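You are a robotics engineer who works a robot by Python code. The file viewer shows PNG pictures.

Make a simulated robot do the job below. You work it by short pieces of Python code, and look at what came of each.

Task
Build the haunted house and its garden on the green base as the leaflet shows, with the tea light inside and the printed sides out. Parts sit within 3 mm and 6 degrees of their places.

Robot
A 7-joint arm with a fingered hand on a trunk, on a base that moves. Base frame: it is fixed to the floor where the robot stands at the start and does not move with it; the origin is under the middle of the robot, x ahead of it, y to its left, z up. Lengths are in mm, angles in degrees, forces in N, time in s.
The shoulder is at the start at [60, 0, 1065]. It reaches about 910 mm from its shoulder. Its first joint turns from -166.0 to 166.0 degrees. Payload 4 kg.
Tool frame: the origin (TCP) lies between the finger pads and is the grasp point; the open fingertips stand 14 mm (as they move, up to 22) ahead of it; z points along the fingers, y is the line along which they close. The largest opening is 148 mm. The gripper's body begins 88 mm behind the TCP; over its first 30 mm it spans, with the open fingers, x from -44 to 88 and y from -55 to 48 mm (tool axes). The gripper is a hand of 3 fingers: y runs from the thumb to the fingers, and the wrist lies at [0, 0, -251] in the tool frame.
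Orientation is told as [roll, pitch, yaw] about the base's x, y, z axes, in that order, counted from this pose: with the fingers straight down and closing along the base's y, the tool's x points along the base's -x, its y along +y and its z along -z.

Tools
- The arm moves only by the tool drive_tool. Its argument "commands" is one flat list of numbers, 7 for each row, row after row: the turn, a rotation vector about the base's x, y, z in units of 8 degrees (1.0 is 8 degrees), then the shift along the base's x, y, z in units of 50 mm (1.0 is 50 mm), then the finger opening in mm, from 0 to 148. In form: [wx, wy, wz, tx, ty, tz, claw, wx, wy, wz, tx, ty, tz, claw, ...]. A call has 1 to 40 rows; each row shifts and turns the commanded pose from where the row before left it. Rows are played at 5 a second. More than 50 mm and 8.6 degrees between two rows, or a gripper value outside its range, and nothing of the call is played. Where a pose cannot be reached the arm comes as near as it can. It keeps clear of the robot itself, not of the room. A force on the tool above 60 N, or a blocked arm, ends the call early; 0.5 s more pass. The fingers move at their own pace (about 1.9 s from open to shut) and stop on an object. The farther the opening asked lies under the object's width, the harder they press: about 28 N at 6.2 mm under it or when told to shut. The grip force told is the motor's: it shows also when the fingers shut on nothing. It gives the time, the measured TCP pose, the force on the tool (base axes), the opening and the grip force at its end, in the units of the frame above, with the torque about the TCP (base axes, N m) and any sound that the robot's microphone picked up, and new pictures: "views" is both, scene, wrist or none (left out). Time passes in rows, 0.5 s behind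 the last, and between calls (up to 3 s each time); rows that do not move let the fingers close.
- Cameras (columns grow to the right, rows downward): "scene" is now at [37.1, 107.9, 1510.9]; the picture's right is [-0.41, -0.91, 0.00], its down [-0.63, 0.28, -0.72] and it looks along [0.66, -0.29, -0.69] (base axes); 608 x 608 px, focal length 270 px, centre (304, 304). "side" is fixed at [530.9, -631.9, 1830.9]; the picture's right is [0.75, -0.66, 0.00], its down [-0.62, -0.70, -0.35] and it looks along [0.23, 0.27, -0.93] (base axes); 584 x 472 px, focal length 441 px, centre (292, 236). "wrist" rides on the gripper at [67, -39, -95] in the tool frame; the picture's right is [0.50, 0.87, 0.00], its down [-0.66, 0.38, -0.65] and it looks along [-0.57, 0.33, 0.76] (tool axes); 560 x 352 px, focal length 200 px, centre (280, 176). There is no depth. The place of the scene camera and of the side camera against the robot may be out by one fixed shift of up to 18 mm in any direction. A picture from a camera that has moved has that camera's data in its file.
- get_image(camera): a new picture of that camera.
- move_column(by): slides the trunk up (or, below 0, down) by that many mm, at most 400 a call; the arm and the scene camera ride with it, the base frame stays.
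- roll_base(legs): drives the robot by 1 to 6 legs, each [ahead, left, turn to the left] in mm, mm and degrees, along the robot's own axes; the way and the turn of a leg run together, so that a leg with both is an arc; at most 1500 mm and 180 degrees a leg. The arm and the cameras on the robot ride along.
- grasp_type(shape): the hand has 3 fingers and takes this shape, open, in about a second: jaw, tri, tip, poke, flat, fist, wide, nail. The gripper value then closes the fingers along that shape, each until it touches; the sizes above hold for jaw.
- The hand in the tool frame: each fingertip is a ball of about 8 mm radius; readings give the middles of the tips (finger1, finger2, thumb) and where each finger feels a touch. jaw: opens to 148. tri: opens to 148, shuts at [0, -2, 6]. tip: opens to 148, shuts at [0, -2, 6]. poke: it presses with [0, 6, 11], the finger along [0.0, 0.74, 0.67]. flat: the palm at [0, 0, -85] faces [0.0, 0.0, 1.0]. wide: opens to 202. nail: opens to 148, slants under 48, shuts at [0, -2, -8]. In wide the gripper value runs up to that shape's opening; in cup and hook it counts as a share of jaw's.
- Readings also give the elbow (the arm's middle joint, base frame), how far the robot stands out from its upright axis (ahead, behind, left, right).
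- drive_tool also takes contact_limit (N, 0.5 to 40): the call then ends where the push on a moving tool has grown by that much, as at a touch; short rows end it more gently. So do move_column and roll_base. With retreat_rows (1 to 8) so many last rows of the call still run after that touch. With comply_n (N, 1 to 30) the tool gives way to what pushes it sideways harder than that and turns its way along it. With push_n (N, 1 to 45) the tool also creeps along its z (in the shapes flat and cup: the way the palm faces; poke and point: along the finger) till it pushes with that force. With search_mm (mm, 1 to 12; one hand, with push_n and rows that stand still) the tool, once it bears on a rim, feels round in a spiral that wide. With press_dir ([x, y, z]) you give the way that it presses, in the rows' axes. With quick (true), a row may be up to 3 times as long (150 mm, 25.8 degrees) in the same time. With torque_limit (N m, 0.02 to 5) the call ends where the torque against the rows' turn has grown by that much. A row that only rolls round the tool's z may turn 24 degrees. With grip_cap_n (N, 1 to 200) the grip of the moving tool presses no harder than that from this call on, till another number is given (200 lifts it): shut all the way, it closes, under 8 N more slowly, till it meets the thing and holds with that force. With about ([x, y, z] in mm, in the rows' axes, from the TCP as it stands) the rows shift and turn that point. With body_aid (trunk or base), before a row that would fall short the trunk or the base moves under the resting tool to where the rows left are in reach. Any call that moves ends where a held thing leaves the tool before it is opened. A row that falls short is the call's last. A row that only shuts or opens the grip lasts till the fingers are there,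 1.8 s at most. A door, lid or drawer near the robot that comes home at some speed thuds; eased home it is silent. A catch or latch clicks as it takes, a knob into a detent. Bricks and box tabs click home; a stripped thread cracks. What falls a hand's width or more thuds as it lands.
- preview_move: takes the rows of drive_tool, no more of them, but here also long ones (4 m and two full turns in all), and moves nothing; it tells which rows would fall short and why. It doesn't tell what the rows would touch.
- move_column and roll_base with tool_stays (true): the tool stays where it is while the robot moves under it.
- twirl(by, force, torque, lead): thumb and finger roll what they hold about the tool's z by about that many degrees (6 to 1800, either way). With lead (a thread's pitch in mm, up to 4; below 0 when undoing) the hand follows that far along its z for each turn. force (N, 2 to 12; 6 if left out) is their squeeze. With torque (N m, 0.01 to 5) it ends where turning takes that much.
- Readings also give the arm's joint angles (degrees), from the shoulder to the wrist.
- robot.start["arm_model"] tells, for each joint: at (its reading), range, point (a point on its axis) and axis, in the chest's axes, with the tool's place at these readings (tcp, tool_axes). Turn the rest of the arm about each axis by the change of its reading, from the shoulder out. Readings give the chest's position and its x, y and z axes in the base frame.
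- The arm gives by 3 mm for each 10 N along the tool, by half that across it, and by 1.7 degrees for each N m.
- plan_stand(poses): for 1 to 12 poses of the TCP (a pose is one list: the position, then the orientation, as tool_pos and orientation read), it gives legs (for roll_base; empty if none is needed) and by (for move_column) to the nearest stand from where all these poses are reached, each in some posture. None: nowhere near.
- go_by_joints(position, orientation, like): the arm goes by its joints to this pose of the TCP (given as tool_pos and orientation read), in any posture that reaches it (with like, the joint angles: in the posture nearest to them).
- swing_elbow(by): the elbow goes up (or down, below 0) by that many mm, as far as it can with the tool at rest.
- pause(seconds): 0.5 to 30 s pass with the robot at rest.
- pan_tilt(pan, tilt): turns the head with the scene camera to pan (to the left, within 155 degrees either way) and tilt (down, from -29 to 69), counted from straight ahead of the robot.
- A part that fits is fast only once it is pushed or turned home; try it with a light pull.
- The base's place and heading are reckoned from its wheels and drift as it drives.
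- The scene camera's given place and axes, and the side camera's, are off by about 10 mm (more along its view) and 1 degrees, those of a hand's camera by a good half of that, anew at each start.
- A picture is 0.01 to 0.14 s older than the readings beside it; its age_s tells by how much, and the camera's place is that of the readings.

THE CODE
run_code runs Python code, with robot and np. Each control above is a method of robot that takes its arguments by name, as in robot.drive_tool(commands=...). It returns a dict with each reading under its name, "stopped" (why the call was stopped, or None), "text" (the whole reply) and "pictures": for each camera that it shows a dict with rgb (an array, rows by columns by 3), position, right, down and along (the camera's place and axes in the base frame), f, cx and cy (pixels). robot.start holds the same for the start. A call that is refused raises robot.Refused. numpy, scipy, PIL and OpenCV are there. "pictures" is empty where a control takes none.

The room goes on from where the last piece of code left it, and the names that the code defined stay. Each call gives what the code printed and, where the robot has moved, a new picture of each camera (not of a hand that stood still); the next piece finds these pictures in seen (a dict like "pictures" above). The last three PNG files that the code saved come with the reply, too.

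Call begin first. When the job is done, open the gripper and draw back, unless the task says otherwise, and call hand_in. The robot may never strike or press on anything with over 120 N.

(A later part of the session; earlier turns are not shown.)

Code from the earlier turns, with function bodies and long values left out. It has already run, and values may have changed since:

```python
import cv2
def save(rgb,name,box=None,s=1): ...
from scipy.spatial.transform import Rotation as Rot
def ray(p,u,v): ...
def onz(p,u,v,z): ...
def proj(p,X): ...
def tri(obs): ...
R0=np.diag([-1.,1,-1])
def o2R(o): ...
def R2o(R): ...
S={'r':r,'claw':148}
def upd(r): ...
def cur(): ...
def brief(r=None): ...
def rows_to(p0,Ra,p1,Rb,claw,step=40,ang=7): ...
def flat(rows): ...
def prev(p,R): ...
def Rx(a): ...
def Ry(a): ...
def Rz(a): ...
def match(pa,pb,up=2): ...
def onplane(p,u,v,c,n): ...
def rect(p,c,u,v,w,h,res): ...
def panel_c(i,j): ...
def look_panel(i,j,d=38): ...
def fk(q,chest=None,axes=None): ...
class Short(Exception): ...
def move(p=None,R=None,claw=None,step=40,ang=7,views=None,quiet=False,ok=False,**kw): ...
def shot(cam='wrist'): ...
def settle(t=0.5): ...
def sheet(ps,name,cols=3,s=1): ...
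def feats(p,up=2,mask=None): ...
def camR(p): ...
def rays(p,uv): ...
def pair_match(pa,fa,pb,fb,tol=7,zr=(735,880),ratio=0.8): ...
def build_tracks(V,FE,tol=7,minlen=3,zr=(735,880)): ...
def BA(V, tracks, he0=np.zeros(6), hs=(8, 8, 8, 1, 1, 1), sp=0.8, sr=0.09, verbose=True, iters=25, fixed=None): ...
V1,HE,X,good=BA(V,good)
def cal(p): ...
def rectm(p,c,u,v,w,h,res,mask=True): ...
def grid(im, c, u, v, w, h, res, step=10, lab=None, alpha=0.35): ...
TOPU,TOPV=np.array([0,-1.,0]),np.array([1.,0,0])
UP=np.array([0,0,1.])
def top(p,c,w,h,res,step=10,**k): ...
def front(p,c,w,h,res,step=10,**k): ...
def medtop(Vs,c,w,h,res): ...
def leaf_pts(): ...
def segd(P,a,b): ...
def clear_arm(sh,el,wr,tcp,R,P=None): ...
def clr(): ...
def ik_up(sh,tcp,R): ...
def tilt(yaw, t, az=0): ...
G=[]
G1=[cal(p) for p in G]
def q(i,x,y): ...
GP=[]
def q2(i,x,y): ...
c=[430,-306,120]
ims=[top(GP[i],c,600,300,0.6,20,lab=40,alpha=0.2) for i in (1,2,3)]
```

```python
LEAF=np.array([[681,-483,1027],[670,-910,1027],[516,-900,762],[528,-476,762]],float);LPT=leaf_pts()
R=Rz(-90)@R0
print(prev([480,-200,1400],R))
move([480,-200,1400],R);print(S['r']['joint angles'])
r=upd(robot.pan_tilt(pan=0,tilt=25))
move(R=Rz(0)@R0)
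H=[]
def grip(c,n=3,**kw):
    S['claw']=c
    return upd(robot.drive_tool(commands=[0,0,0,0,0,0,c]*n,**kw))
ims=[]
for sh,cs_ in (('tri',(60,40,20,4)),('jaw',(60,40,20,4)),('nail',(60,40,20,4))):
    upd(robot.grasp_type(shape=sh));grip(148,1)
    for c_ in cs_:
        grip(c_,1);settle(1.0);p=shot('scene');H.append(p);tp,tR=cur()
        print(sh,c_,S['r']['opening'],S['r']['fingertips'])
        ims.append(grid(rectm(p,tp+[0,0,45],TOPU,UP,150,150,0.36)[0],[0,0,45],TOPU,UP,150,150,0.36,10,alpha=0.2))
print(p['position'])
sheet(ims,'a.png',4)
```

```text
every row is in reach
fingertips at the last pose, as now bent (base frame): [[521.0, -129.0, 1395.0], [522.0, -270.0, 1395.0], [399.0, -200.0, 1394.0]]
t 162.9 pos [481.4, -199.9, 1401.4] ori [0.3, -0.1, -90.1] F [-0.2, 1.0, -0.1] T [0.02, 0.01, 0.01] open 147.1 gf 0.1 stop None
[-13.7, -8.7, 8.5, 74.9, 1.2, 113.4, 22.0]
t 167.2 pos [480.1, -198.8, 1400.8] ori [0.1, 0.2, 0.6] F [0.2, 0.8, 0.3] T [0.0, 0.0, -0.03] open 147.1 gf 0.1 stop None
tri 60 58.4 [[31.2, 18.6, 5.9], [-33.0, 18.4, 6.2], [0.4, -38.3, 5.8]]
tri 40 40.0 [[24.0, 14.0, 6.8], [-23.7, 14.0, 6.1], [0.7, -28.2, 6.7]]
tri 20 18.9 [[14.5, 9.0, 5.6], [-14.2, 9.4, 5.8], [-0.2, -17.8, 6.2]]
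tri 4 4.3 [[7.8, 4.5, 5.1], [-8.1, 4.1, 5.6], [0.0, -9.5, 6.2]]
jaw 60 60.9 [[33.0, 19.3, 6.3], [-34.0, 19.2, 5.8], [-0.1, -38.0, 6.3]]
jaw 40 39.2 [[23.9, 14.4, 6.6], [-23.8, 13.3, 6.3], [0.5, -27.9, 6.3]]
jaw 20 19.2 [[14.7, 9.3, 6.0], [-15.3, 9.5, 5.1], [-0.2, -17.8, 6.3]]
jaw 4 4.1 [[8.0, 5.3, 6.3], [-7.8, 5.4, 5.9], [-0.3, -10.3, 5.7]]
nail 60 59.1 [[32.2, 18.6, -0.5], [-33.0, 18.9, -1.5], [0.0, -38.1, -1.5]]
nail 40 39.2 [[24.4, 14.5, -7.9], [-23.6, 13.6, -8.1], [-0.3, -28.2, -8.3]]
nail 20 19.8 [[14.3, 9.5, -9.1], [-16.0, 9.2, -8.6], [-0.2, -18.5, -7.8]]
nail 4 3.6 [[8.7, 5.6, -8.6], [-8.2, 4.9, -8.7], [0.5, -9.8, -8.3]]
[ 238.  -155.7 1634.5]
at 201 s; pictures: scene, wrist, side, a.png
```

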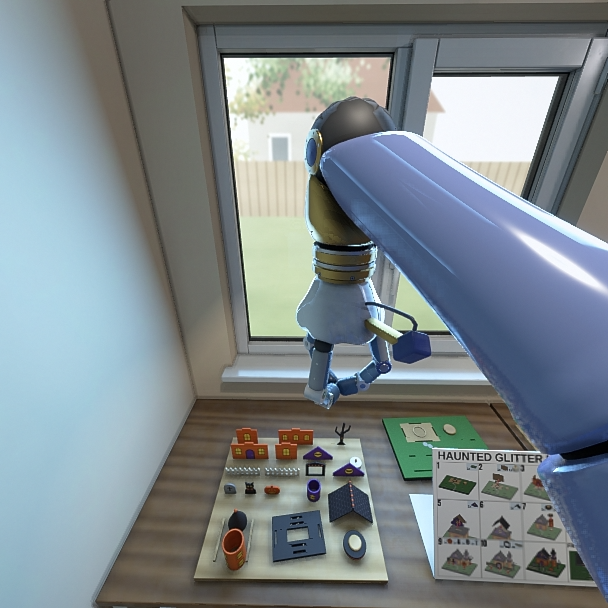

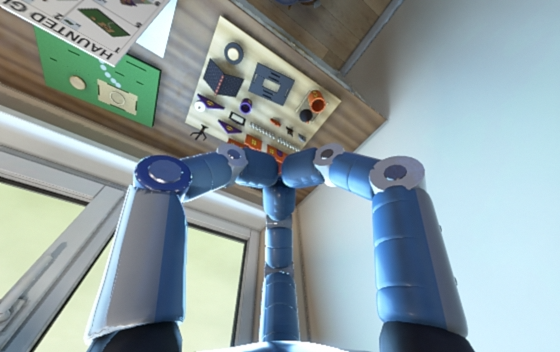

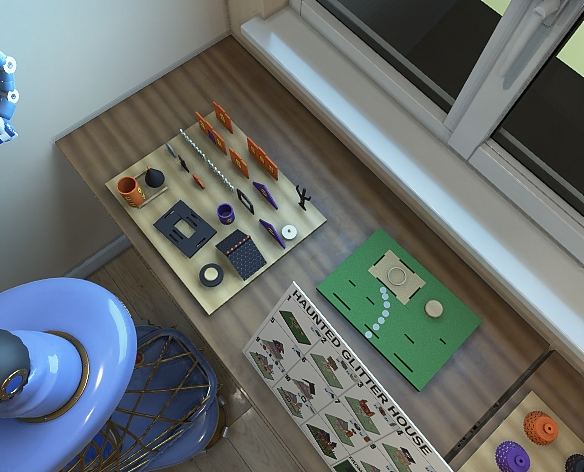

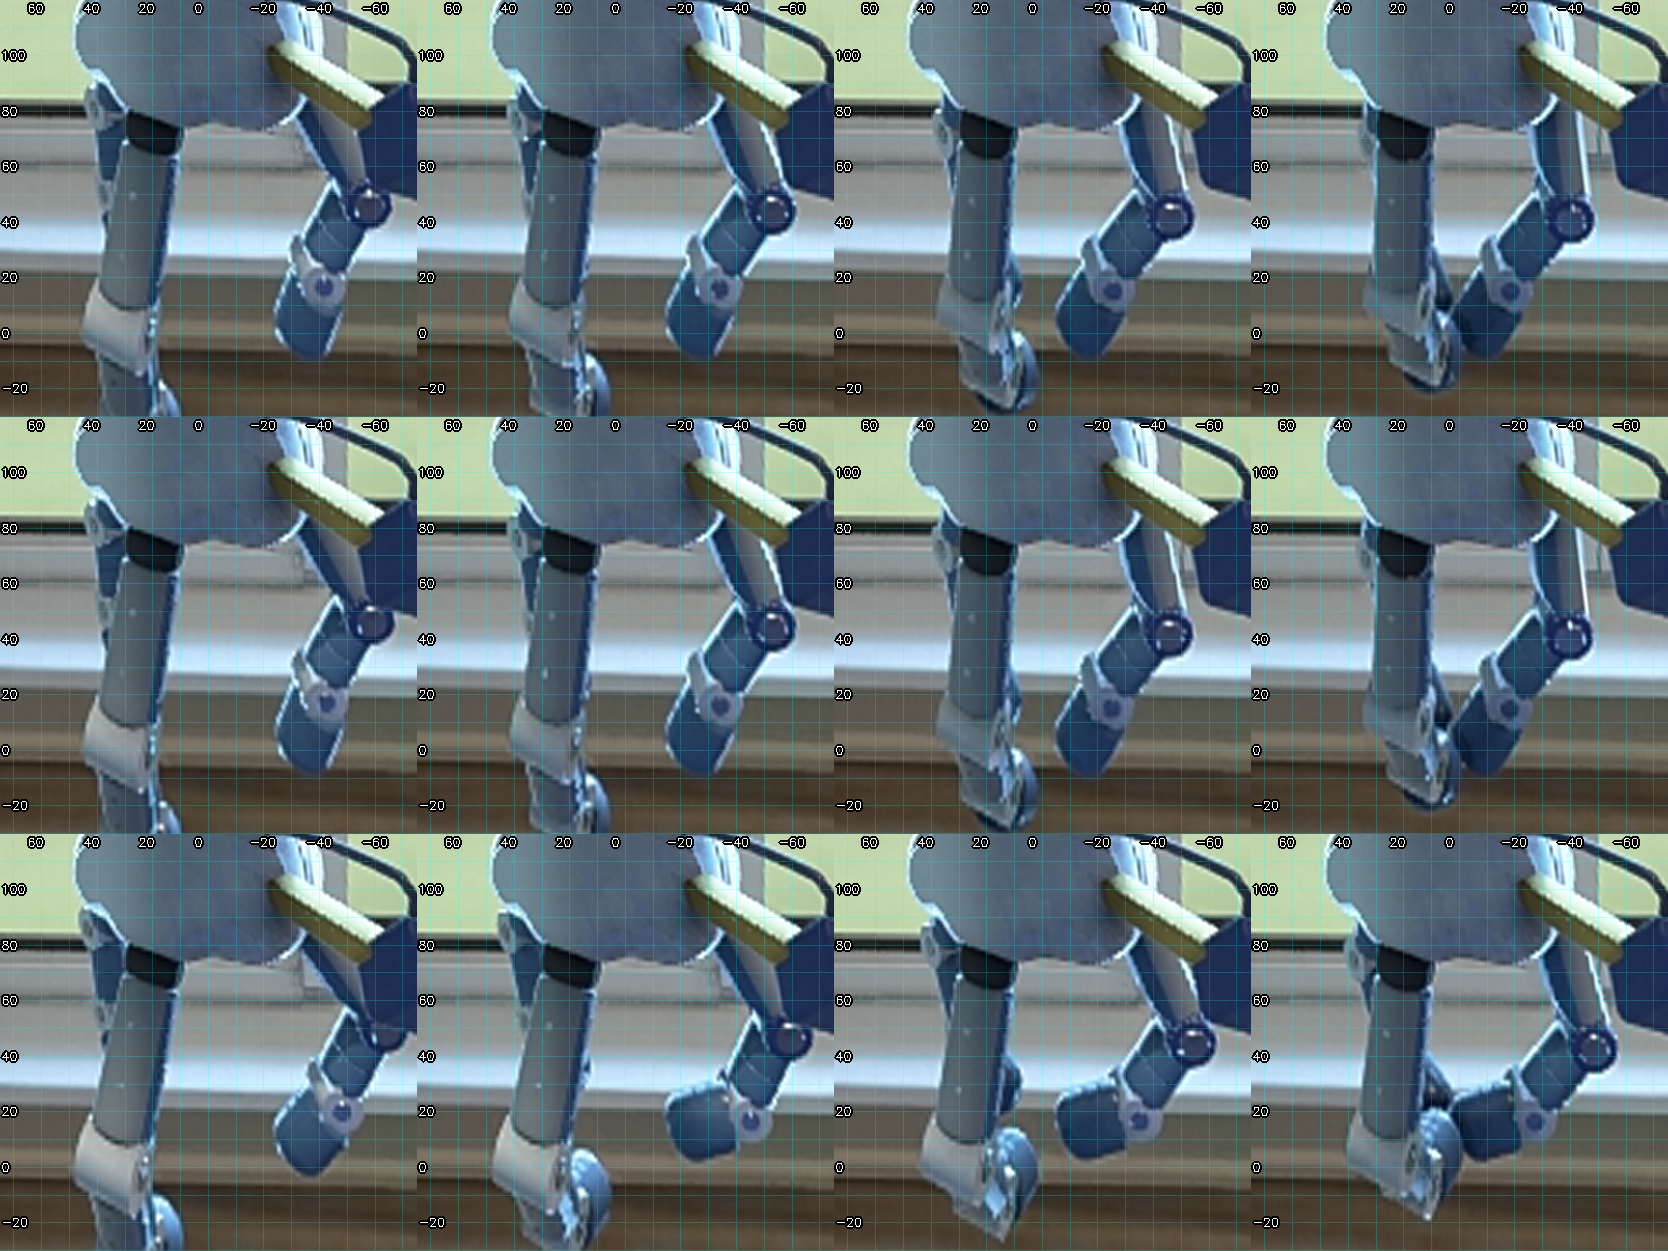

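```python
upd(robot.grasp_type(shape='tri'));S['claw']=148
move([600,-250,1150],Rz(-30)@R0)
SL=[]
for pos in ((760,-300,1060),(820,-300,930),(700,-300,950)):
    move(pos,Rz(-30)@R0);settle();SL.append(cal(shot()))
sheet(SL,'a.png',2,1.5)
print(S['r']['joint angles'])
```

```text
t 204.0 pos [599.5, -253.7, 1147.7] ori [0.1, 0.0, -30.0] F [0.7, 0.7, -0.6] T [0.0, -0.03, 0.02] open 147.8 gf 0.0 stop None
t 205.5 pos [761.6, -297.8, 1060.3] ori [-0.3, 0.4, -30.1] F [0.9, 0.2, 0.2] T [-0.01, 0.01, 0.02] open 147.8 gf 0.0 stop None
t 207.2 pos [818.1, -300.4, 930.2] ori [0.0, 0.1, -30.0] F [-0.5, -0.3, 0.5] T [0.01, -0.04, -0.02] open 147.8 gf 0.0 stop None
t 208.9 pos [700.3, -297.9, 951.8] ori [0.1, -0.2, -30.0] F [0.3, 0.1, 0.1] T [-0.02, -0.01, 0.02] open 147.8 gf 0.0 stop None
[-6.4, 33.7, -6.2, 102.5, 4.9, 44.1, -62.8]
at 209 s; pictures: scene, wrist, side, a.png
```

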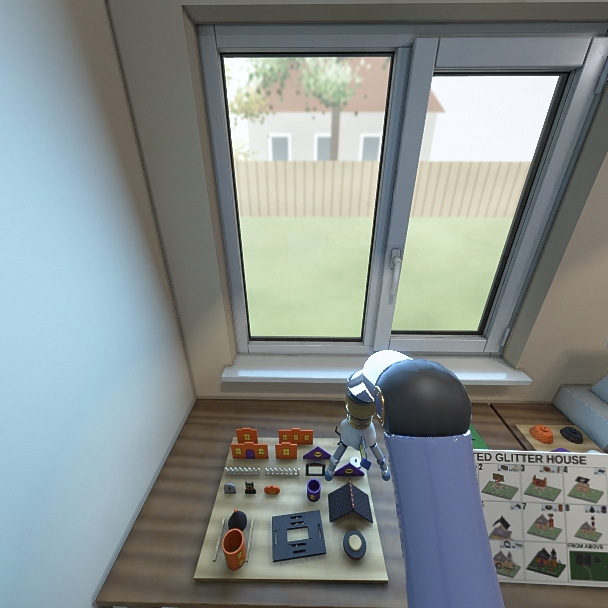

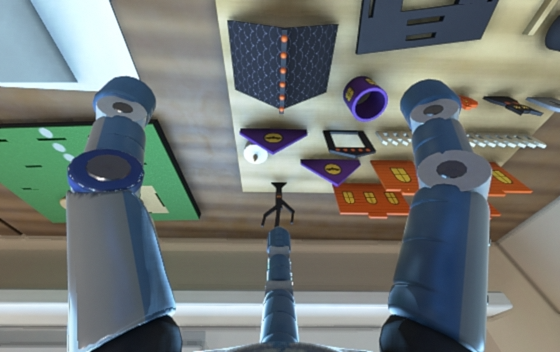

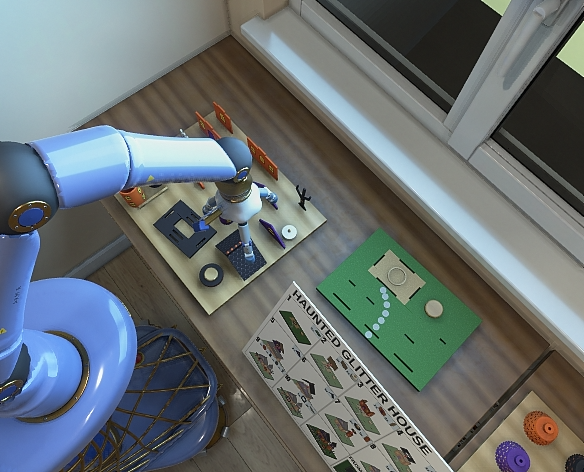

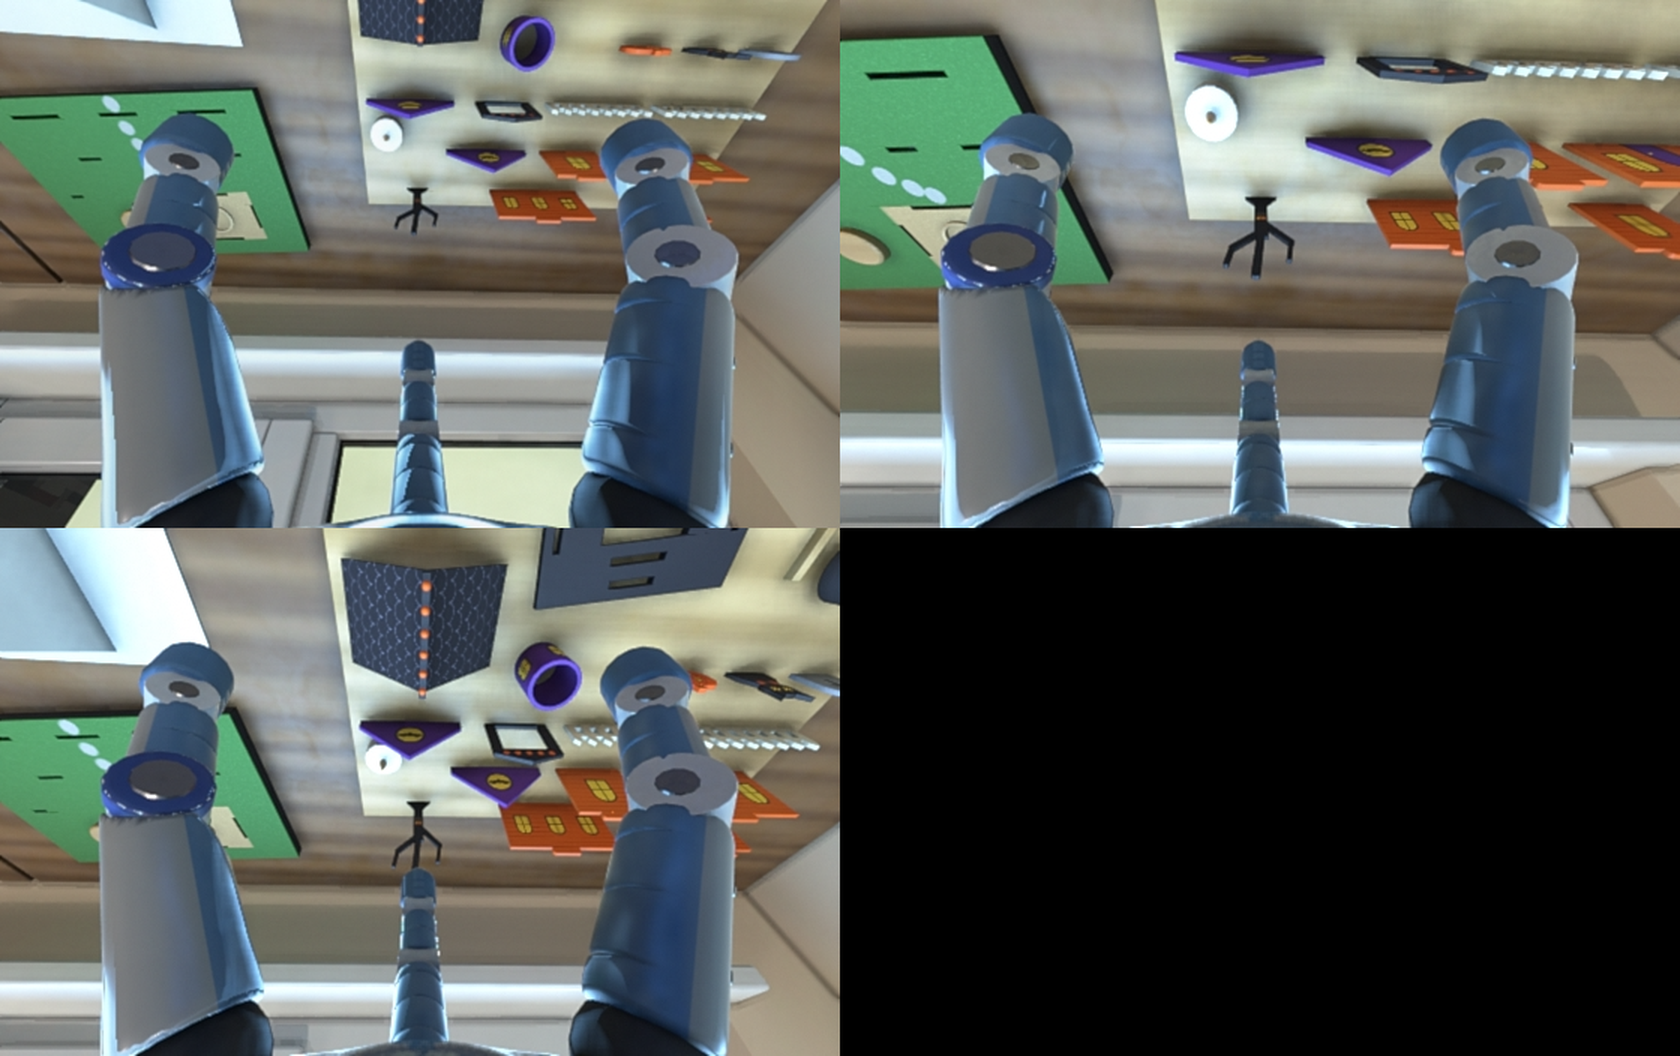

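```python
def line2d(obs):
    A=np.zeros((2,2));b=np.zeros(2)
    for p,u,v in obs:
        o,d=ray(p,u,v);o=o[[0,2]];d=d[[0,2]]/np.linalg.norm(d[[0,2]]);M=np.eye(2)-np.outer(d,d);A+=M;b+=M@o
    return np.linalg.solve(A,b)
print('sill bottom edge',line2d([(SL[0],280,335/1.5),(SL[1],280,416/1.5),(SL[2],280,(964-528)/1.5)]))
print('sill top edge',line2d([(SL[0],280,349/1.5),(SL[1],280,438/1.5),(SL[2],280,(982-528)/1.5)]))
print('table back',line2d([(SL[0],280,285/1.5),(SL[1],280,328/1.5),(SL[2],280,(882-528)/1.5)]))
move([790,-306,1000],Rz(-90)@R0)
def roll(legs,**k):
    r=upd(robot.roll_base(legs=legs,**k));print('base',r['robot x, y, heading'],'chest',r['chest position'],'t',r['t'],r['stopped'],r['stands out'])
    if r['stopped']: print(r['text']);raise Short()
    return r
roll([[45,0,0]]);brief();print(clr())
roll([[0,-290,0]]);brief();print(clr())
```

```text
sill bottom edge [1031.47  911.86]
sill top edge [1039.62  928.74]
table back [1080.46  769.35]
t 211.6 pos [790.3, -308.5, 1000.2] ori [0.0, 0.1, -90.4] F [-0.5, 0.1, -0.6] T [-0.02, -0.01, -0.01] open 147.8 gf 0.0 stop None
base [219.4, -304.6, -0.8] chest [220.2, -306.2, 1150.3] t 212.8 None [671.0, 329.0, 329.0, 273.0]
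t 212.8 pos [836.2, -309.5, 999.9] ori [0.0, 0.1, -90.1] F [0.3, -0.5, -0.6] T [0.01, 0.04, -0.02] open 147.8 gf 0.1 stop None
{'upper': 349, 'fore': 280, 'hand': 178, 'cam': 244}
base [213.0, -589.2, -0.4] chest [217.1, -592.5, 1149.4] t 215.2 None [670.0, 329.0, 328.0, 285.0]
t 215.2 pos [832.5, -594.5, 999.5] ori [0.1, 0.2, -90.1] F [0.1, 0.0, 0.1] T [0.04, 0.03, -0.03] open 147.8 gf 0.0 stop None
{'upper': 295, 'fore': 222, 'hand': 101, 'cam': 104}
at 215 s; pictures: scene, wrist, side
```

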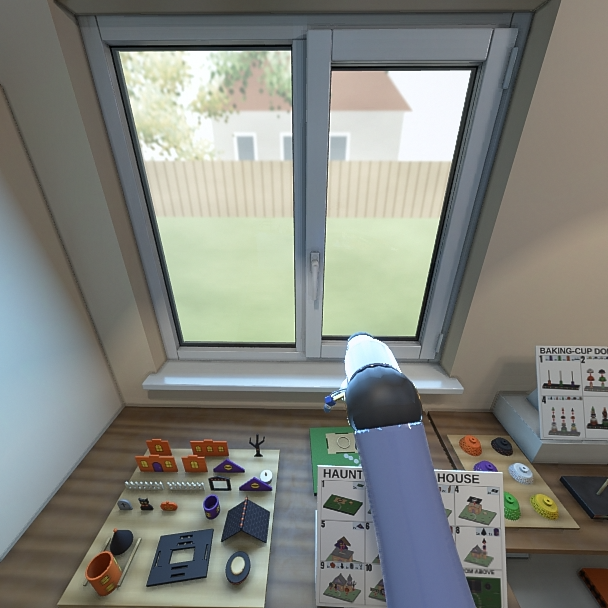

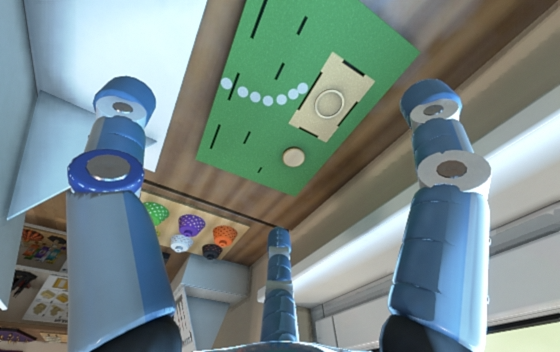

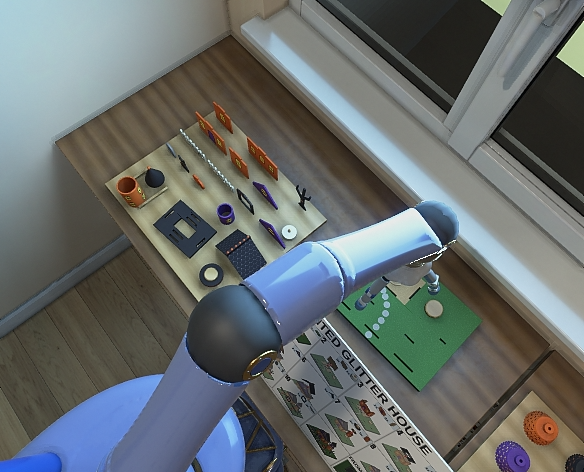

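```python
SILL=np.array([[x,y,z] for x in (1030,1045,1060) for z in (910,922,935) for y in np.arange(-950,200,10.)])
def shoulder(): return np.array(S['r']['chest position'])+60*np.array(S['r']['chest axes'][0])
def check(pos,R,minc=15,Lmax=660):
    sh=shoulder();el,wr,L=ik_up(sh,pos,R)
    if el is None or L>Lmax: print('too far',L);return False
    c=clear_arm(sh,el,wr,np.array(pos,float),R);s=clear_arm(sh,el,wr,np.array(pos,float),R,SILL)
    if min(c.values())<minc or min(s.values())<minc-10: print('close',c,s);return False
    return True
def go(pos,R=None,minc=15,**k):
    p0,Ra=cur();R=Ra if R is None else R;pos=np.array(pos,float)
    rv=Rot.from_matrix(R@Ra.T).as_rotvec()
    for t in np.linspace(0.1,1,10):
        if not check(p0+(pos-p0)*t,Rot.from_rotvec(rv*t).as_matrix()@Ra,minc): raise Short()
    k.setdefault('quiet',True)
    r=move(pos,R,**k);c=clr()
    if min(c.values())<25: print('CLEAR',c,r['joint angles'],r['elbow'])
    return r
GV=[]
plan=[((850,-580,900),tilt(-90,0)),((900,-600,870),tilt(-90,0)),((900,-700,880),tilt(-100,0)),((830,-720,880),tilt(-120,0)),((830,-580,880),tilt(-120,0)),
      ((870,-600,880),tilt(-165,0)),((870,-680,890),tilt(-210,0)),((880,-580,890),tilt(-210,0)),((850,-640,900),tilt(-120,0)),((830,-640,900),tilt(-60,0)),((850,-600,880),tilt(-30,0)),((850,-710,880),tilt(-30,0)),((860,-640,880),tilt(30,0)),((860,-560,890),tilt(60,0)),((860,-640,900),tilt(-10,0))]
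for pos,R in plan:
    go(pos,R);settle();GV.append(shot())
print(S['r']['joint angles'],S['r']['elbow'],clr())
sheet(GV,'a.png',3)
```

```text
[4.5, 56.2, 1.0, 69.1, -1.0, 54.4, -84.4] [574.6, -617.5, 1307.5] {'upper': 238, 'fore': 154, 'hand': 132, 'cam': 70}
at 246 s; pictures: scene, wrist, side, a.png
```

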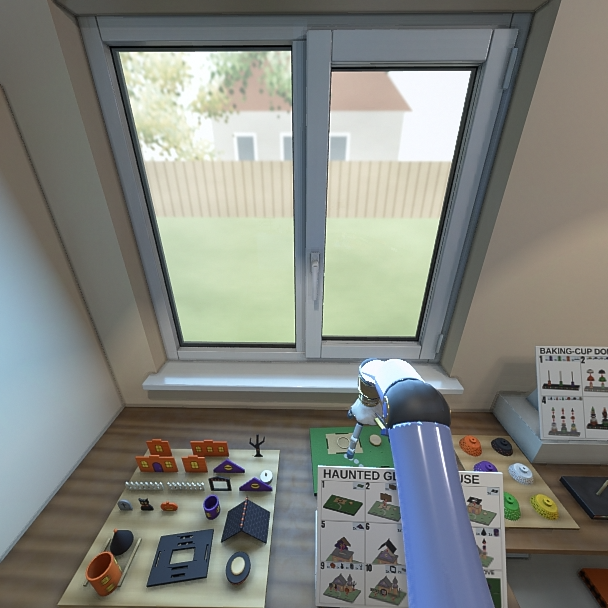

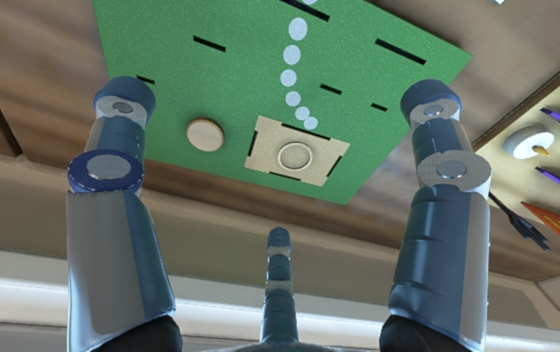

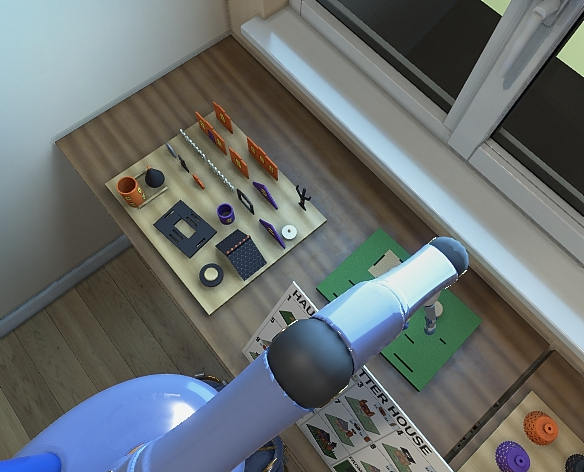

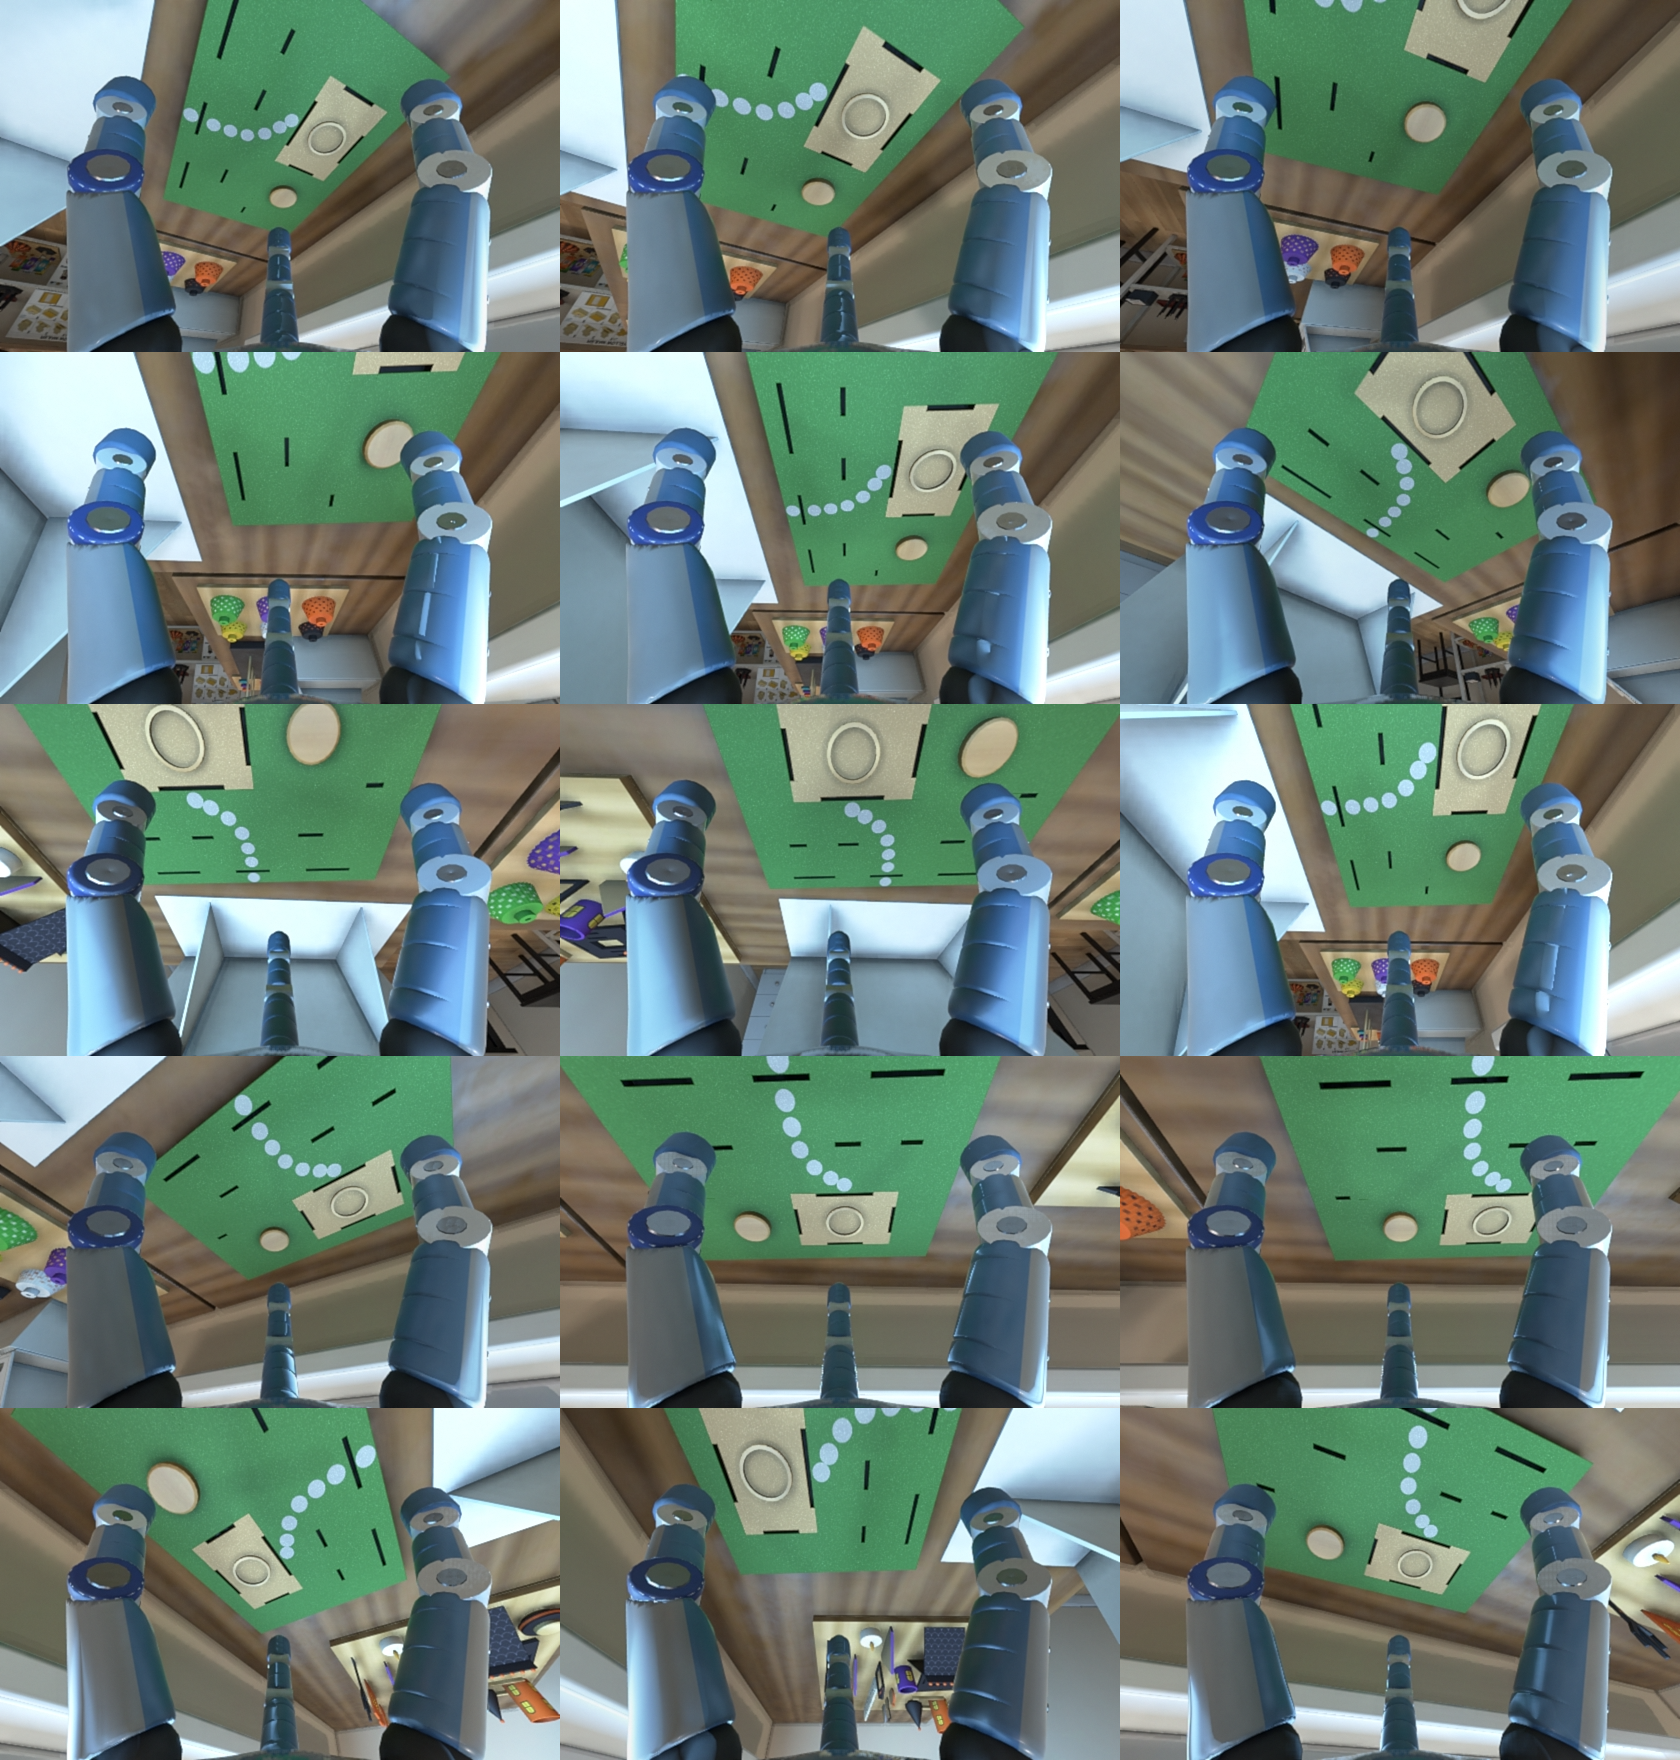

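```python
from scipy import ndimage as ndi
def blobs(p,c=(880,-645),z=777,w=380,h=290,res=0.25):
    im,m=rectm(p,[c[0],c[1],z],TOPU,TOPV,w,h,res);f=im.astype(float);m=ndi.binary_erosion(m,iterations=4)
    g=f[...,1];out=[]
    bg=cv2.morphologyEx(im[...,1],cv2.MORPH_CLOSE,np.ones((41,41),np.uint8)).astype(float)
    for kind,mask in (('slot',(g<0.55*bg)&(g<100)),('stone',(f[...,2]>f[...,0]*1.05)&(f[...,2]>0.88*g)&(g>110))):
        L,n=ndi.label(mask&m)
        for i,sl in enumerate(ndi.find_objects(L)):
            a=(L[sl]==i+1);A=a.sum()*res*res
            if A<25 or A>500: continue
            s2=tuple(slice(max(s.start-5,0),s.stop+5) for s in sl)
            if not m[s2].all(): continue
            yy,xx=np.nonzero(a);yy=yy+sl[0].start+0.5;xx=xx+sl[1].start+0.5
            X=np.c_[c[0]+h/2-yy*res,c[1]+w/2-xx*res]
            ev,evec=np.linalg.eigh(np.cov(X.T))
            out.append((kind,X.mean(0),np.sqrt(12*ev),evec[:,1],A))
    return out
GC=[cal(p) for p in GV]
BL=[blobs(p) for p in GC]
cl=[]
for i,bl in enumerate(BL):
    for b in bl:
        for c_ in cl:
            if c_[0][1][0]==b[0] and np.linalg.norm(c_[0][1][1]-b[1])<6: c_.append((i,b));break
        else: cl.append([(i,b)])
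cl=[c_ for c_ in cl if len(c_)>=4]
tr=[[(i,*proj(GC[i],[*b[1],777])) for i,b in c_] for c_ in cl]
GV1,he2,XG,good=BA(GV,tr,he0=HE,hs=(0.4,1,1,0.06,0.08,0.1))
for c_,x in zip(cl,XG): print(c_[0][1][0],len(c_),x,np.median([b[2] for i,b in c_],0))
```

```text
tracks 18 obs 187 median px 0.08 he [-0.87  0.18 -2.65 -0.75  0.47 -0.04] sd [0.26 0.72 0.8  0.05 0.06 0.08] pose corr [0.41 0.22 0.44 0.01 0.02 0.02] last step 0.0
slot 9 [ 962.93 -592.19  781.34] [ 3.14 47.73]
slot 13 [ 926.43 -651.41  781.64] [ 3.4  40.07]
slot 10 [ 922.56 -535.57  781.66] [ 3.69 39.68]
slot 8 [ 923.4  -703.07  772.74] [ 8.93 32.1 ]
slot 10 [ 890.35 -771.86  781.89] [ 3.46 14.84]
slot 11 [ 886.58 -594.93  781.37] [ 3.75 63.21]
slot 12 [ 836.71 -715.74  781.82] [ 3.69 27.86]
slot 12 [ 832.73 -592.47  781.78] [ 3.8  24.32]
slot 9 [ 830.82 -532.74  781.83] [ 3.75 20.3 ]
slot 9 [ 786.89 -743.43  781.57] [ 3.74 55.56]
slot 10 [ 783.64 -645.86  781.67] [ 3.79 44.14]
stone 13 [ 855.78 -625.62  781.92] [15.16 15.37]
stone 12 [ 838.27 -638.15  781.92] [15.08 15.36]
stone 11 [ 818.47 -642.78  782.01] [14.98 15.28]
stone 10 [ 798.66 -645.4   781.94] [14.91 15.28]
stone 8 [ 772.79 -646.21  782.  ] [15.03 16.06]
stone 11 [ 870.96 -602.22  781.98] [15.34 32.44]
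slot 9 [ 780.46 -548.31  781.53] [ 3.8 56.8]
at 246 s; pictures: none, as the robot has not moved
```

```python
HE=he2.copy();ZG=781.7
c=[880,-645,ZG]
GT=medtop(GV1,c,380,290,0.25)
save(grid(GT,c,TOPU,TOPV,380,290,0.25,10,alpha=0.15),'a.png')
c=[925,-630,ZG]
save(grid(medtop(GV1,c,240,120,0.15),c,TOPU,TOPV,240,120,0.15,5,lab=10,alpha=0.15),'b.png')
```

```text
at 246 s; pictures: a.png, b.png
```

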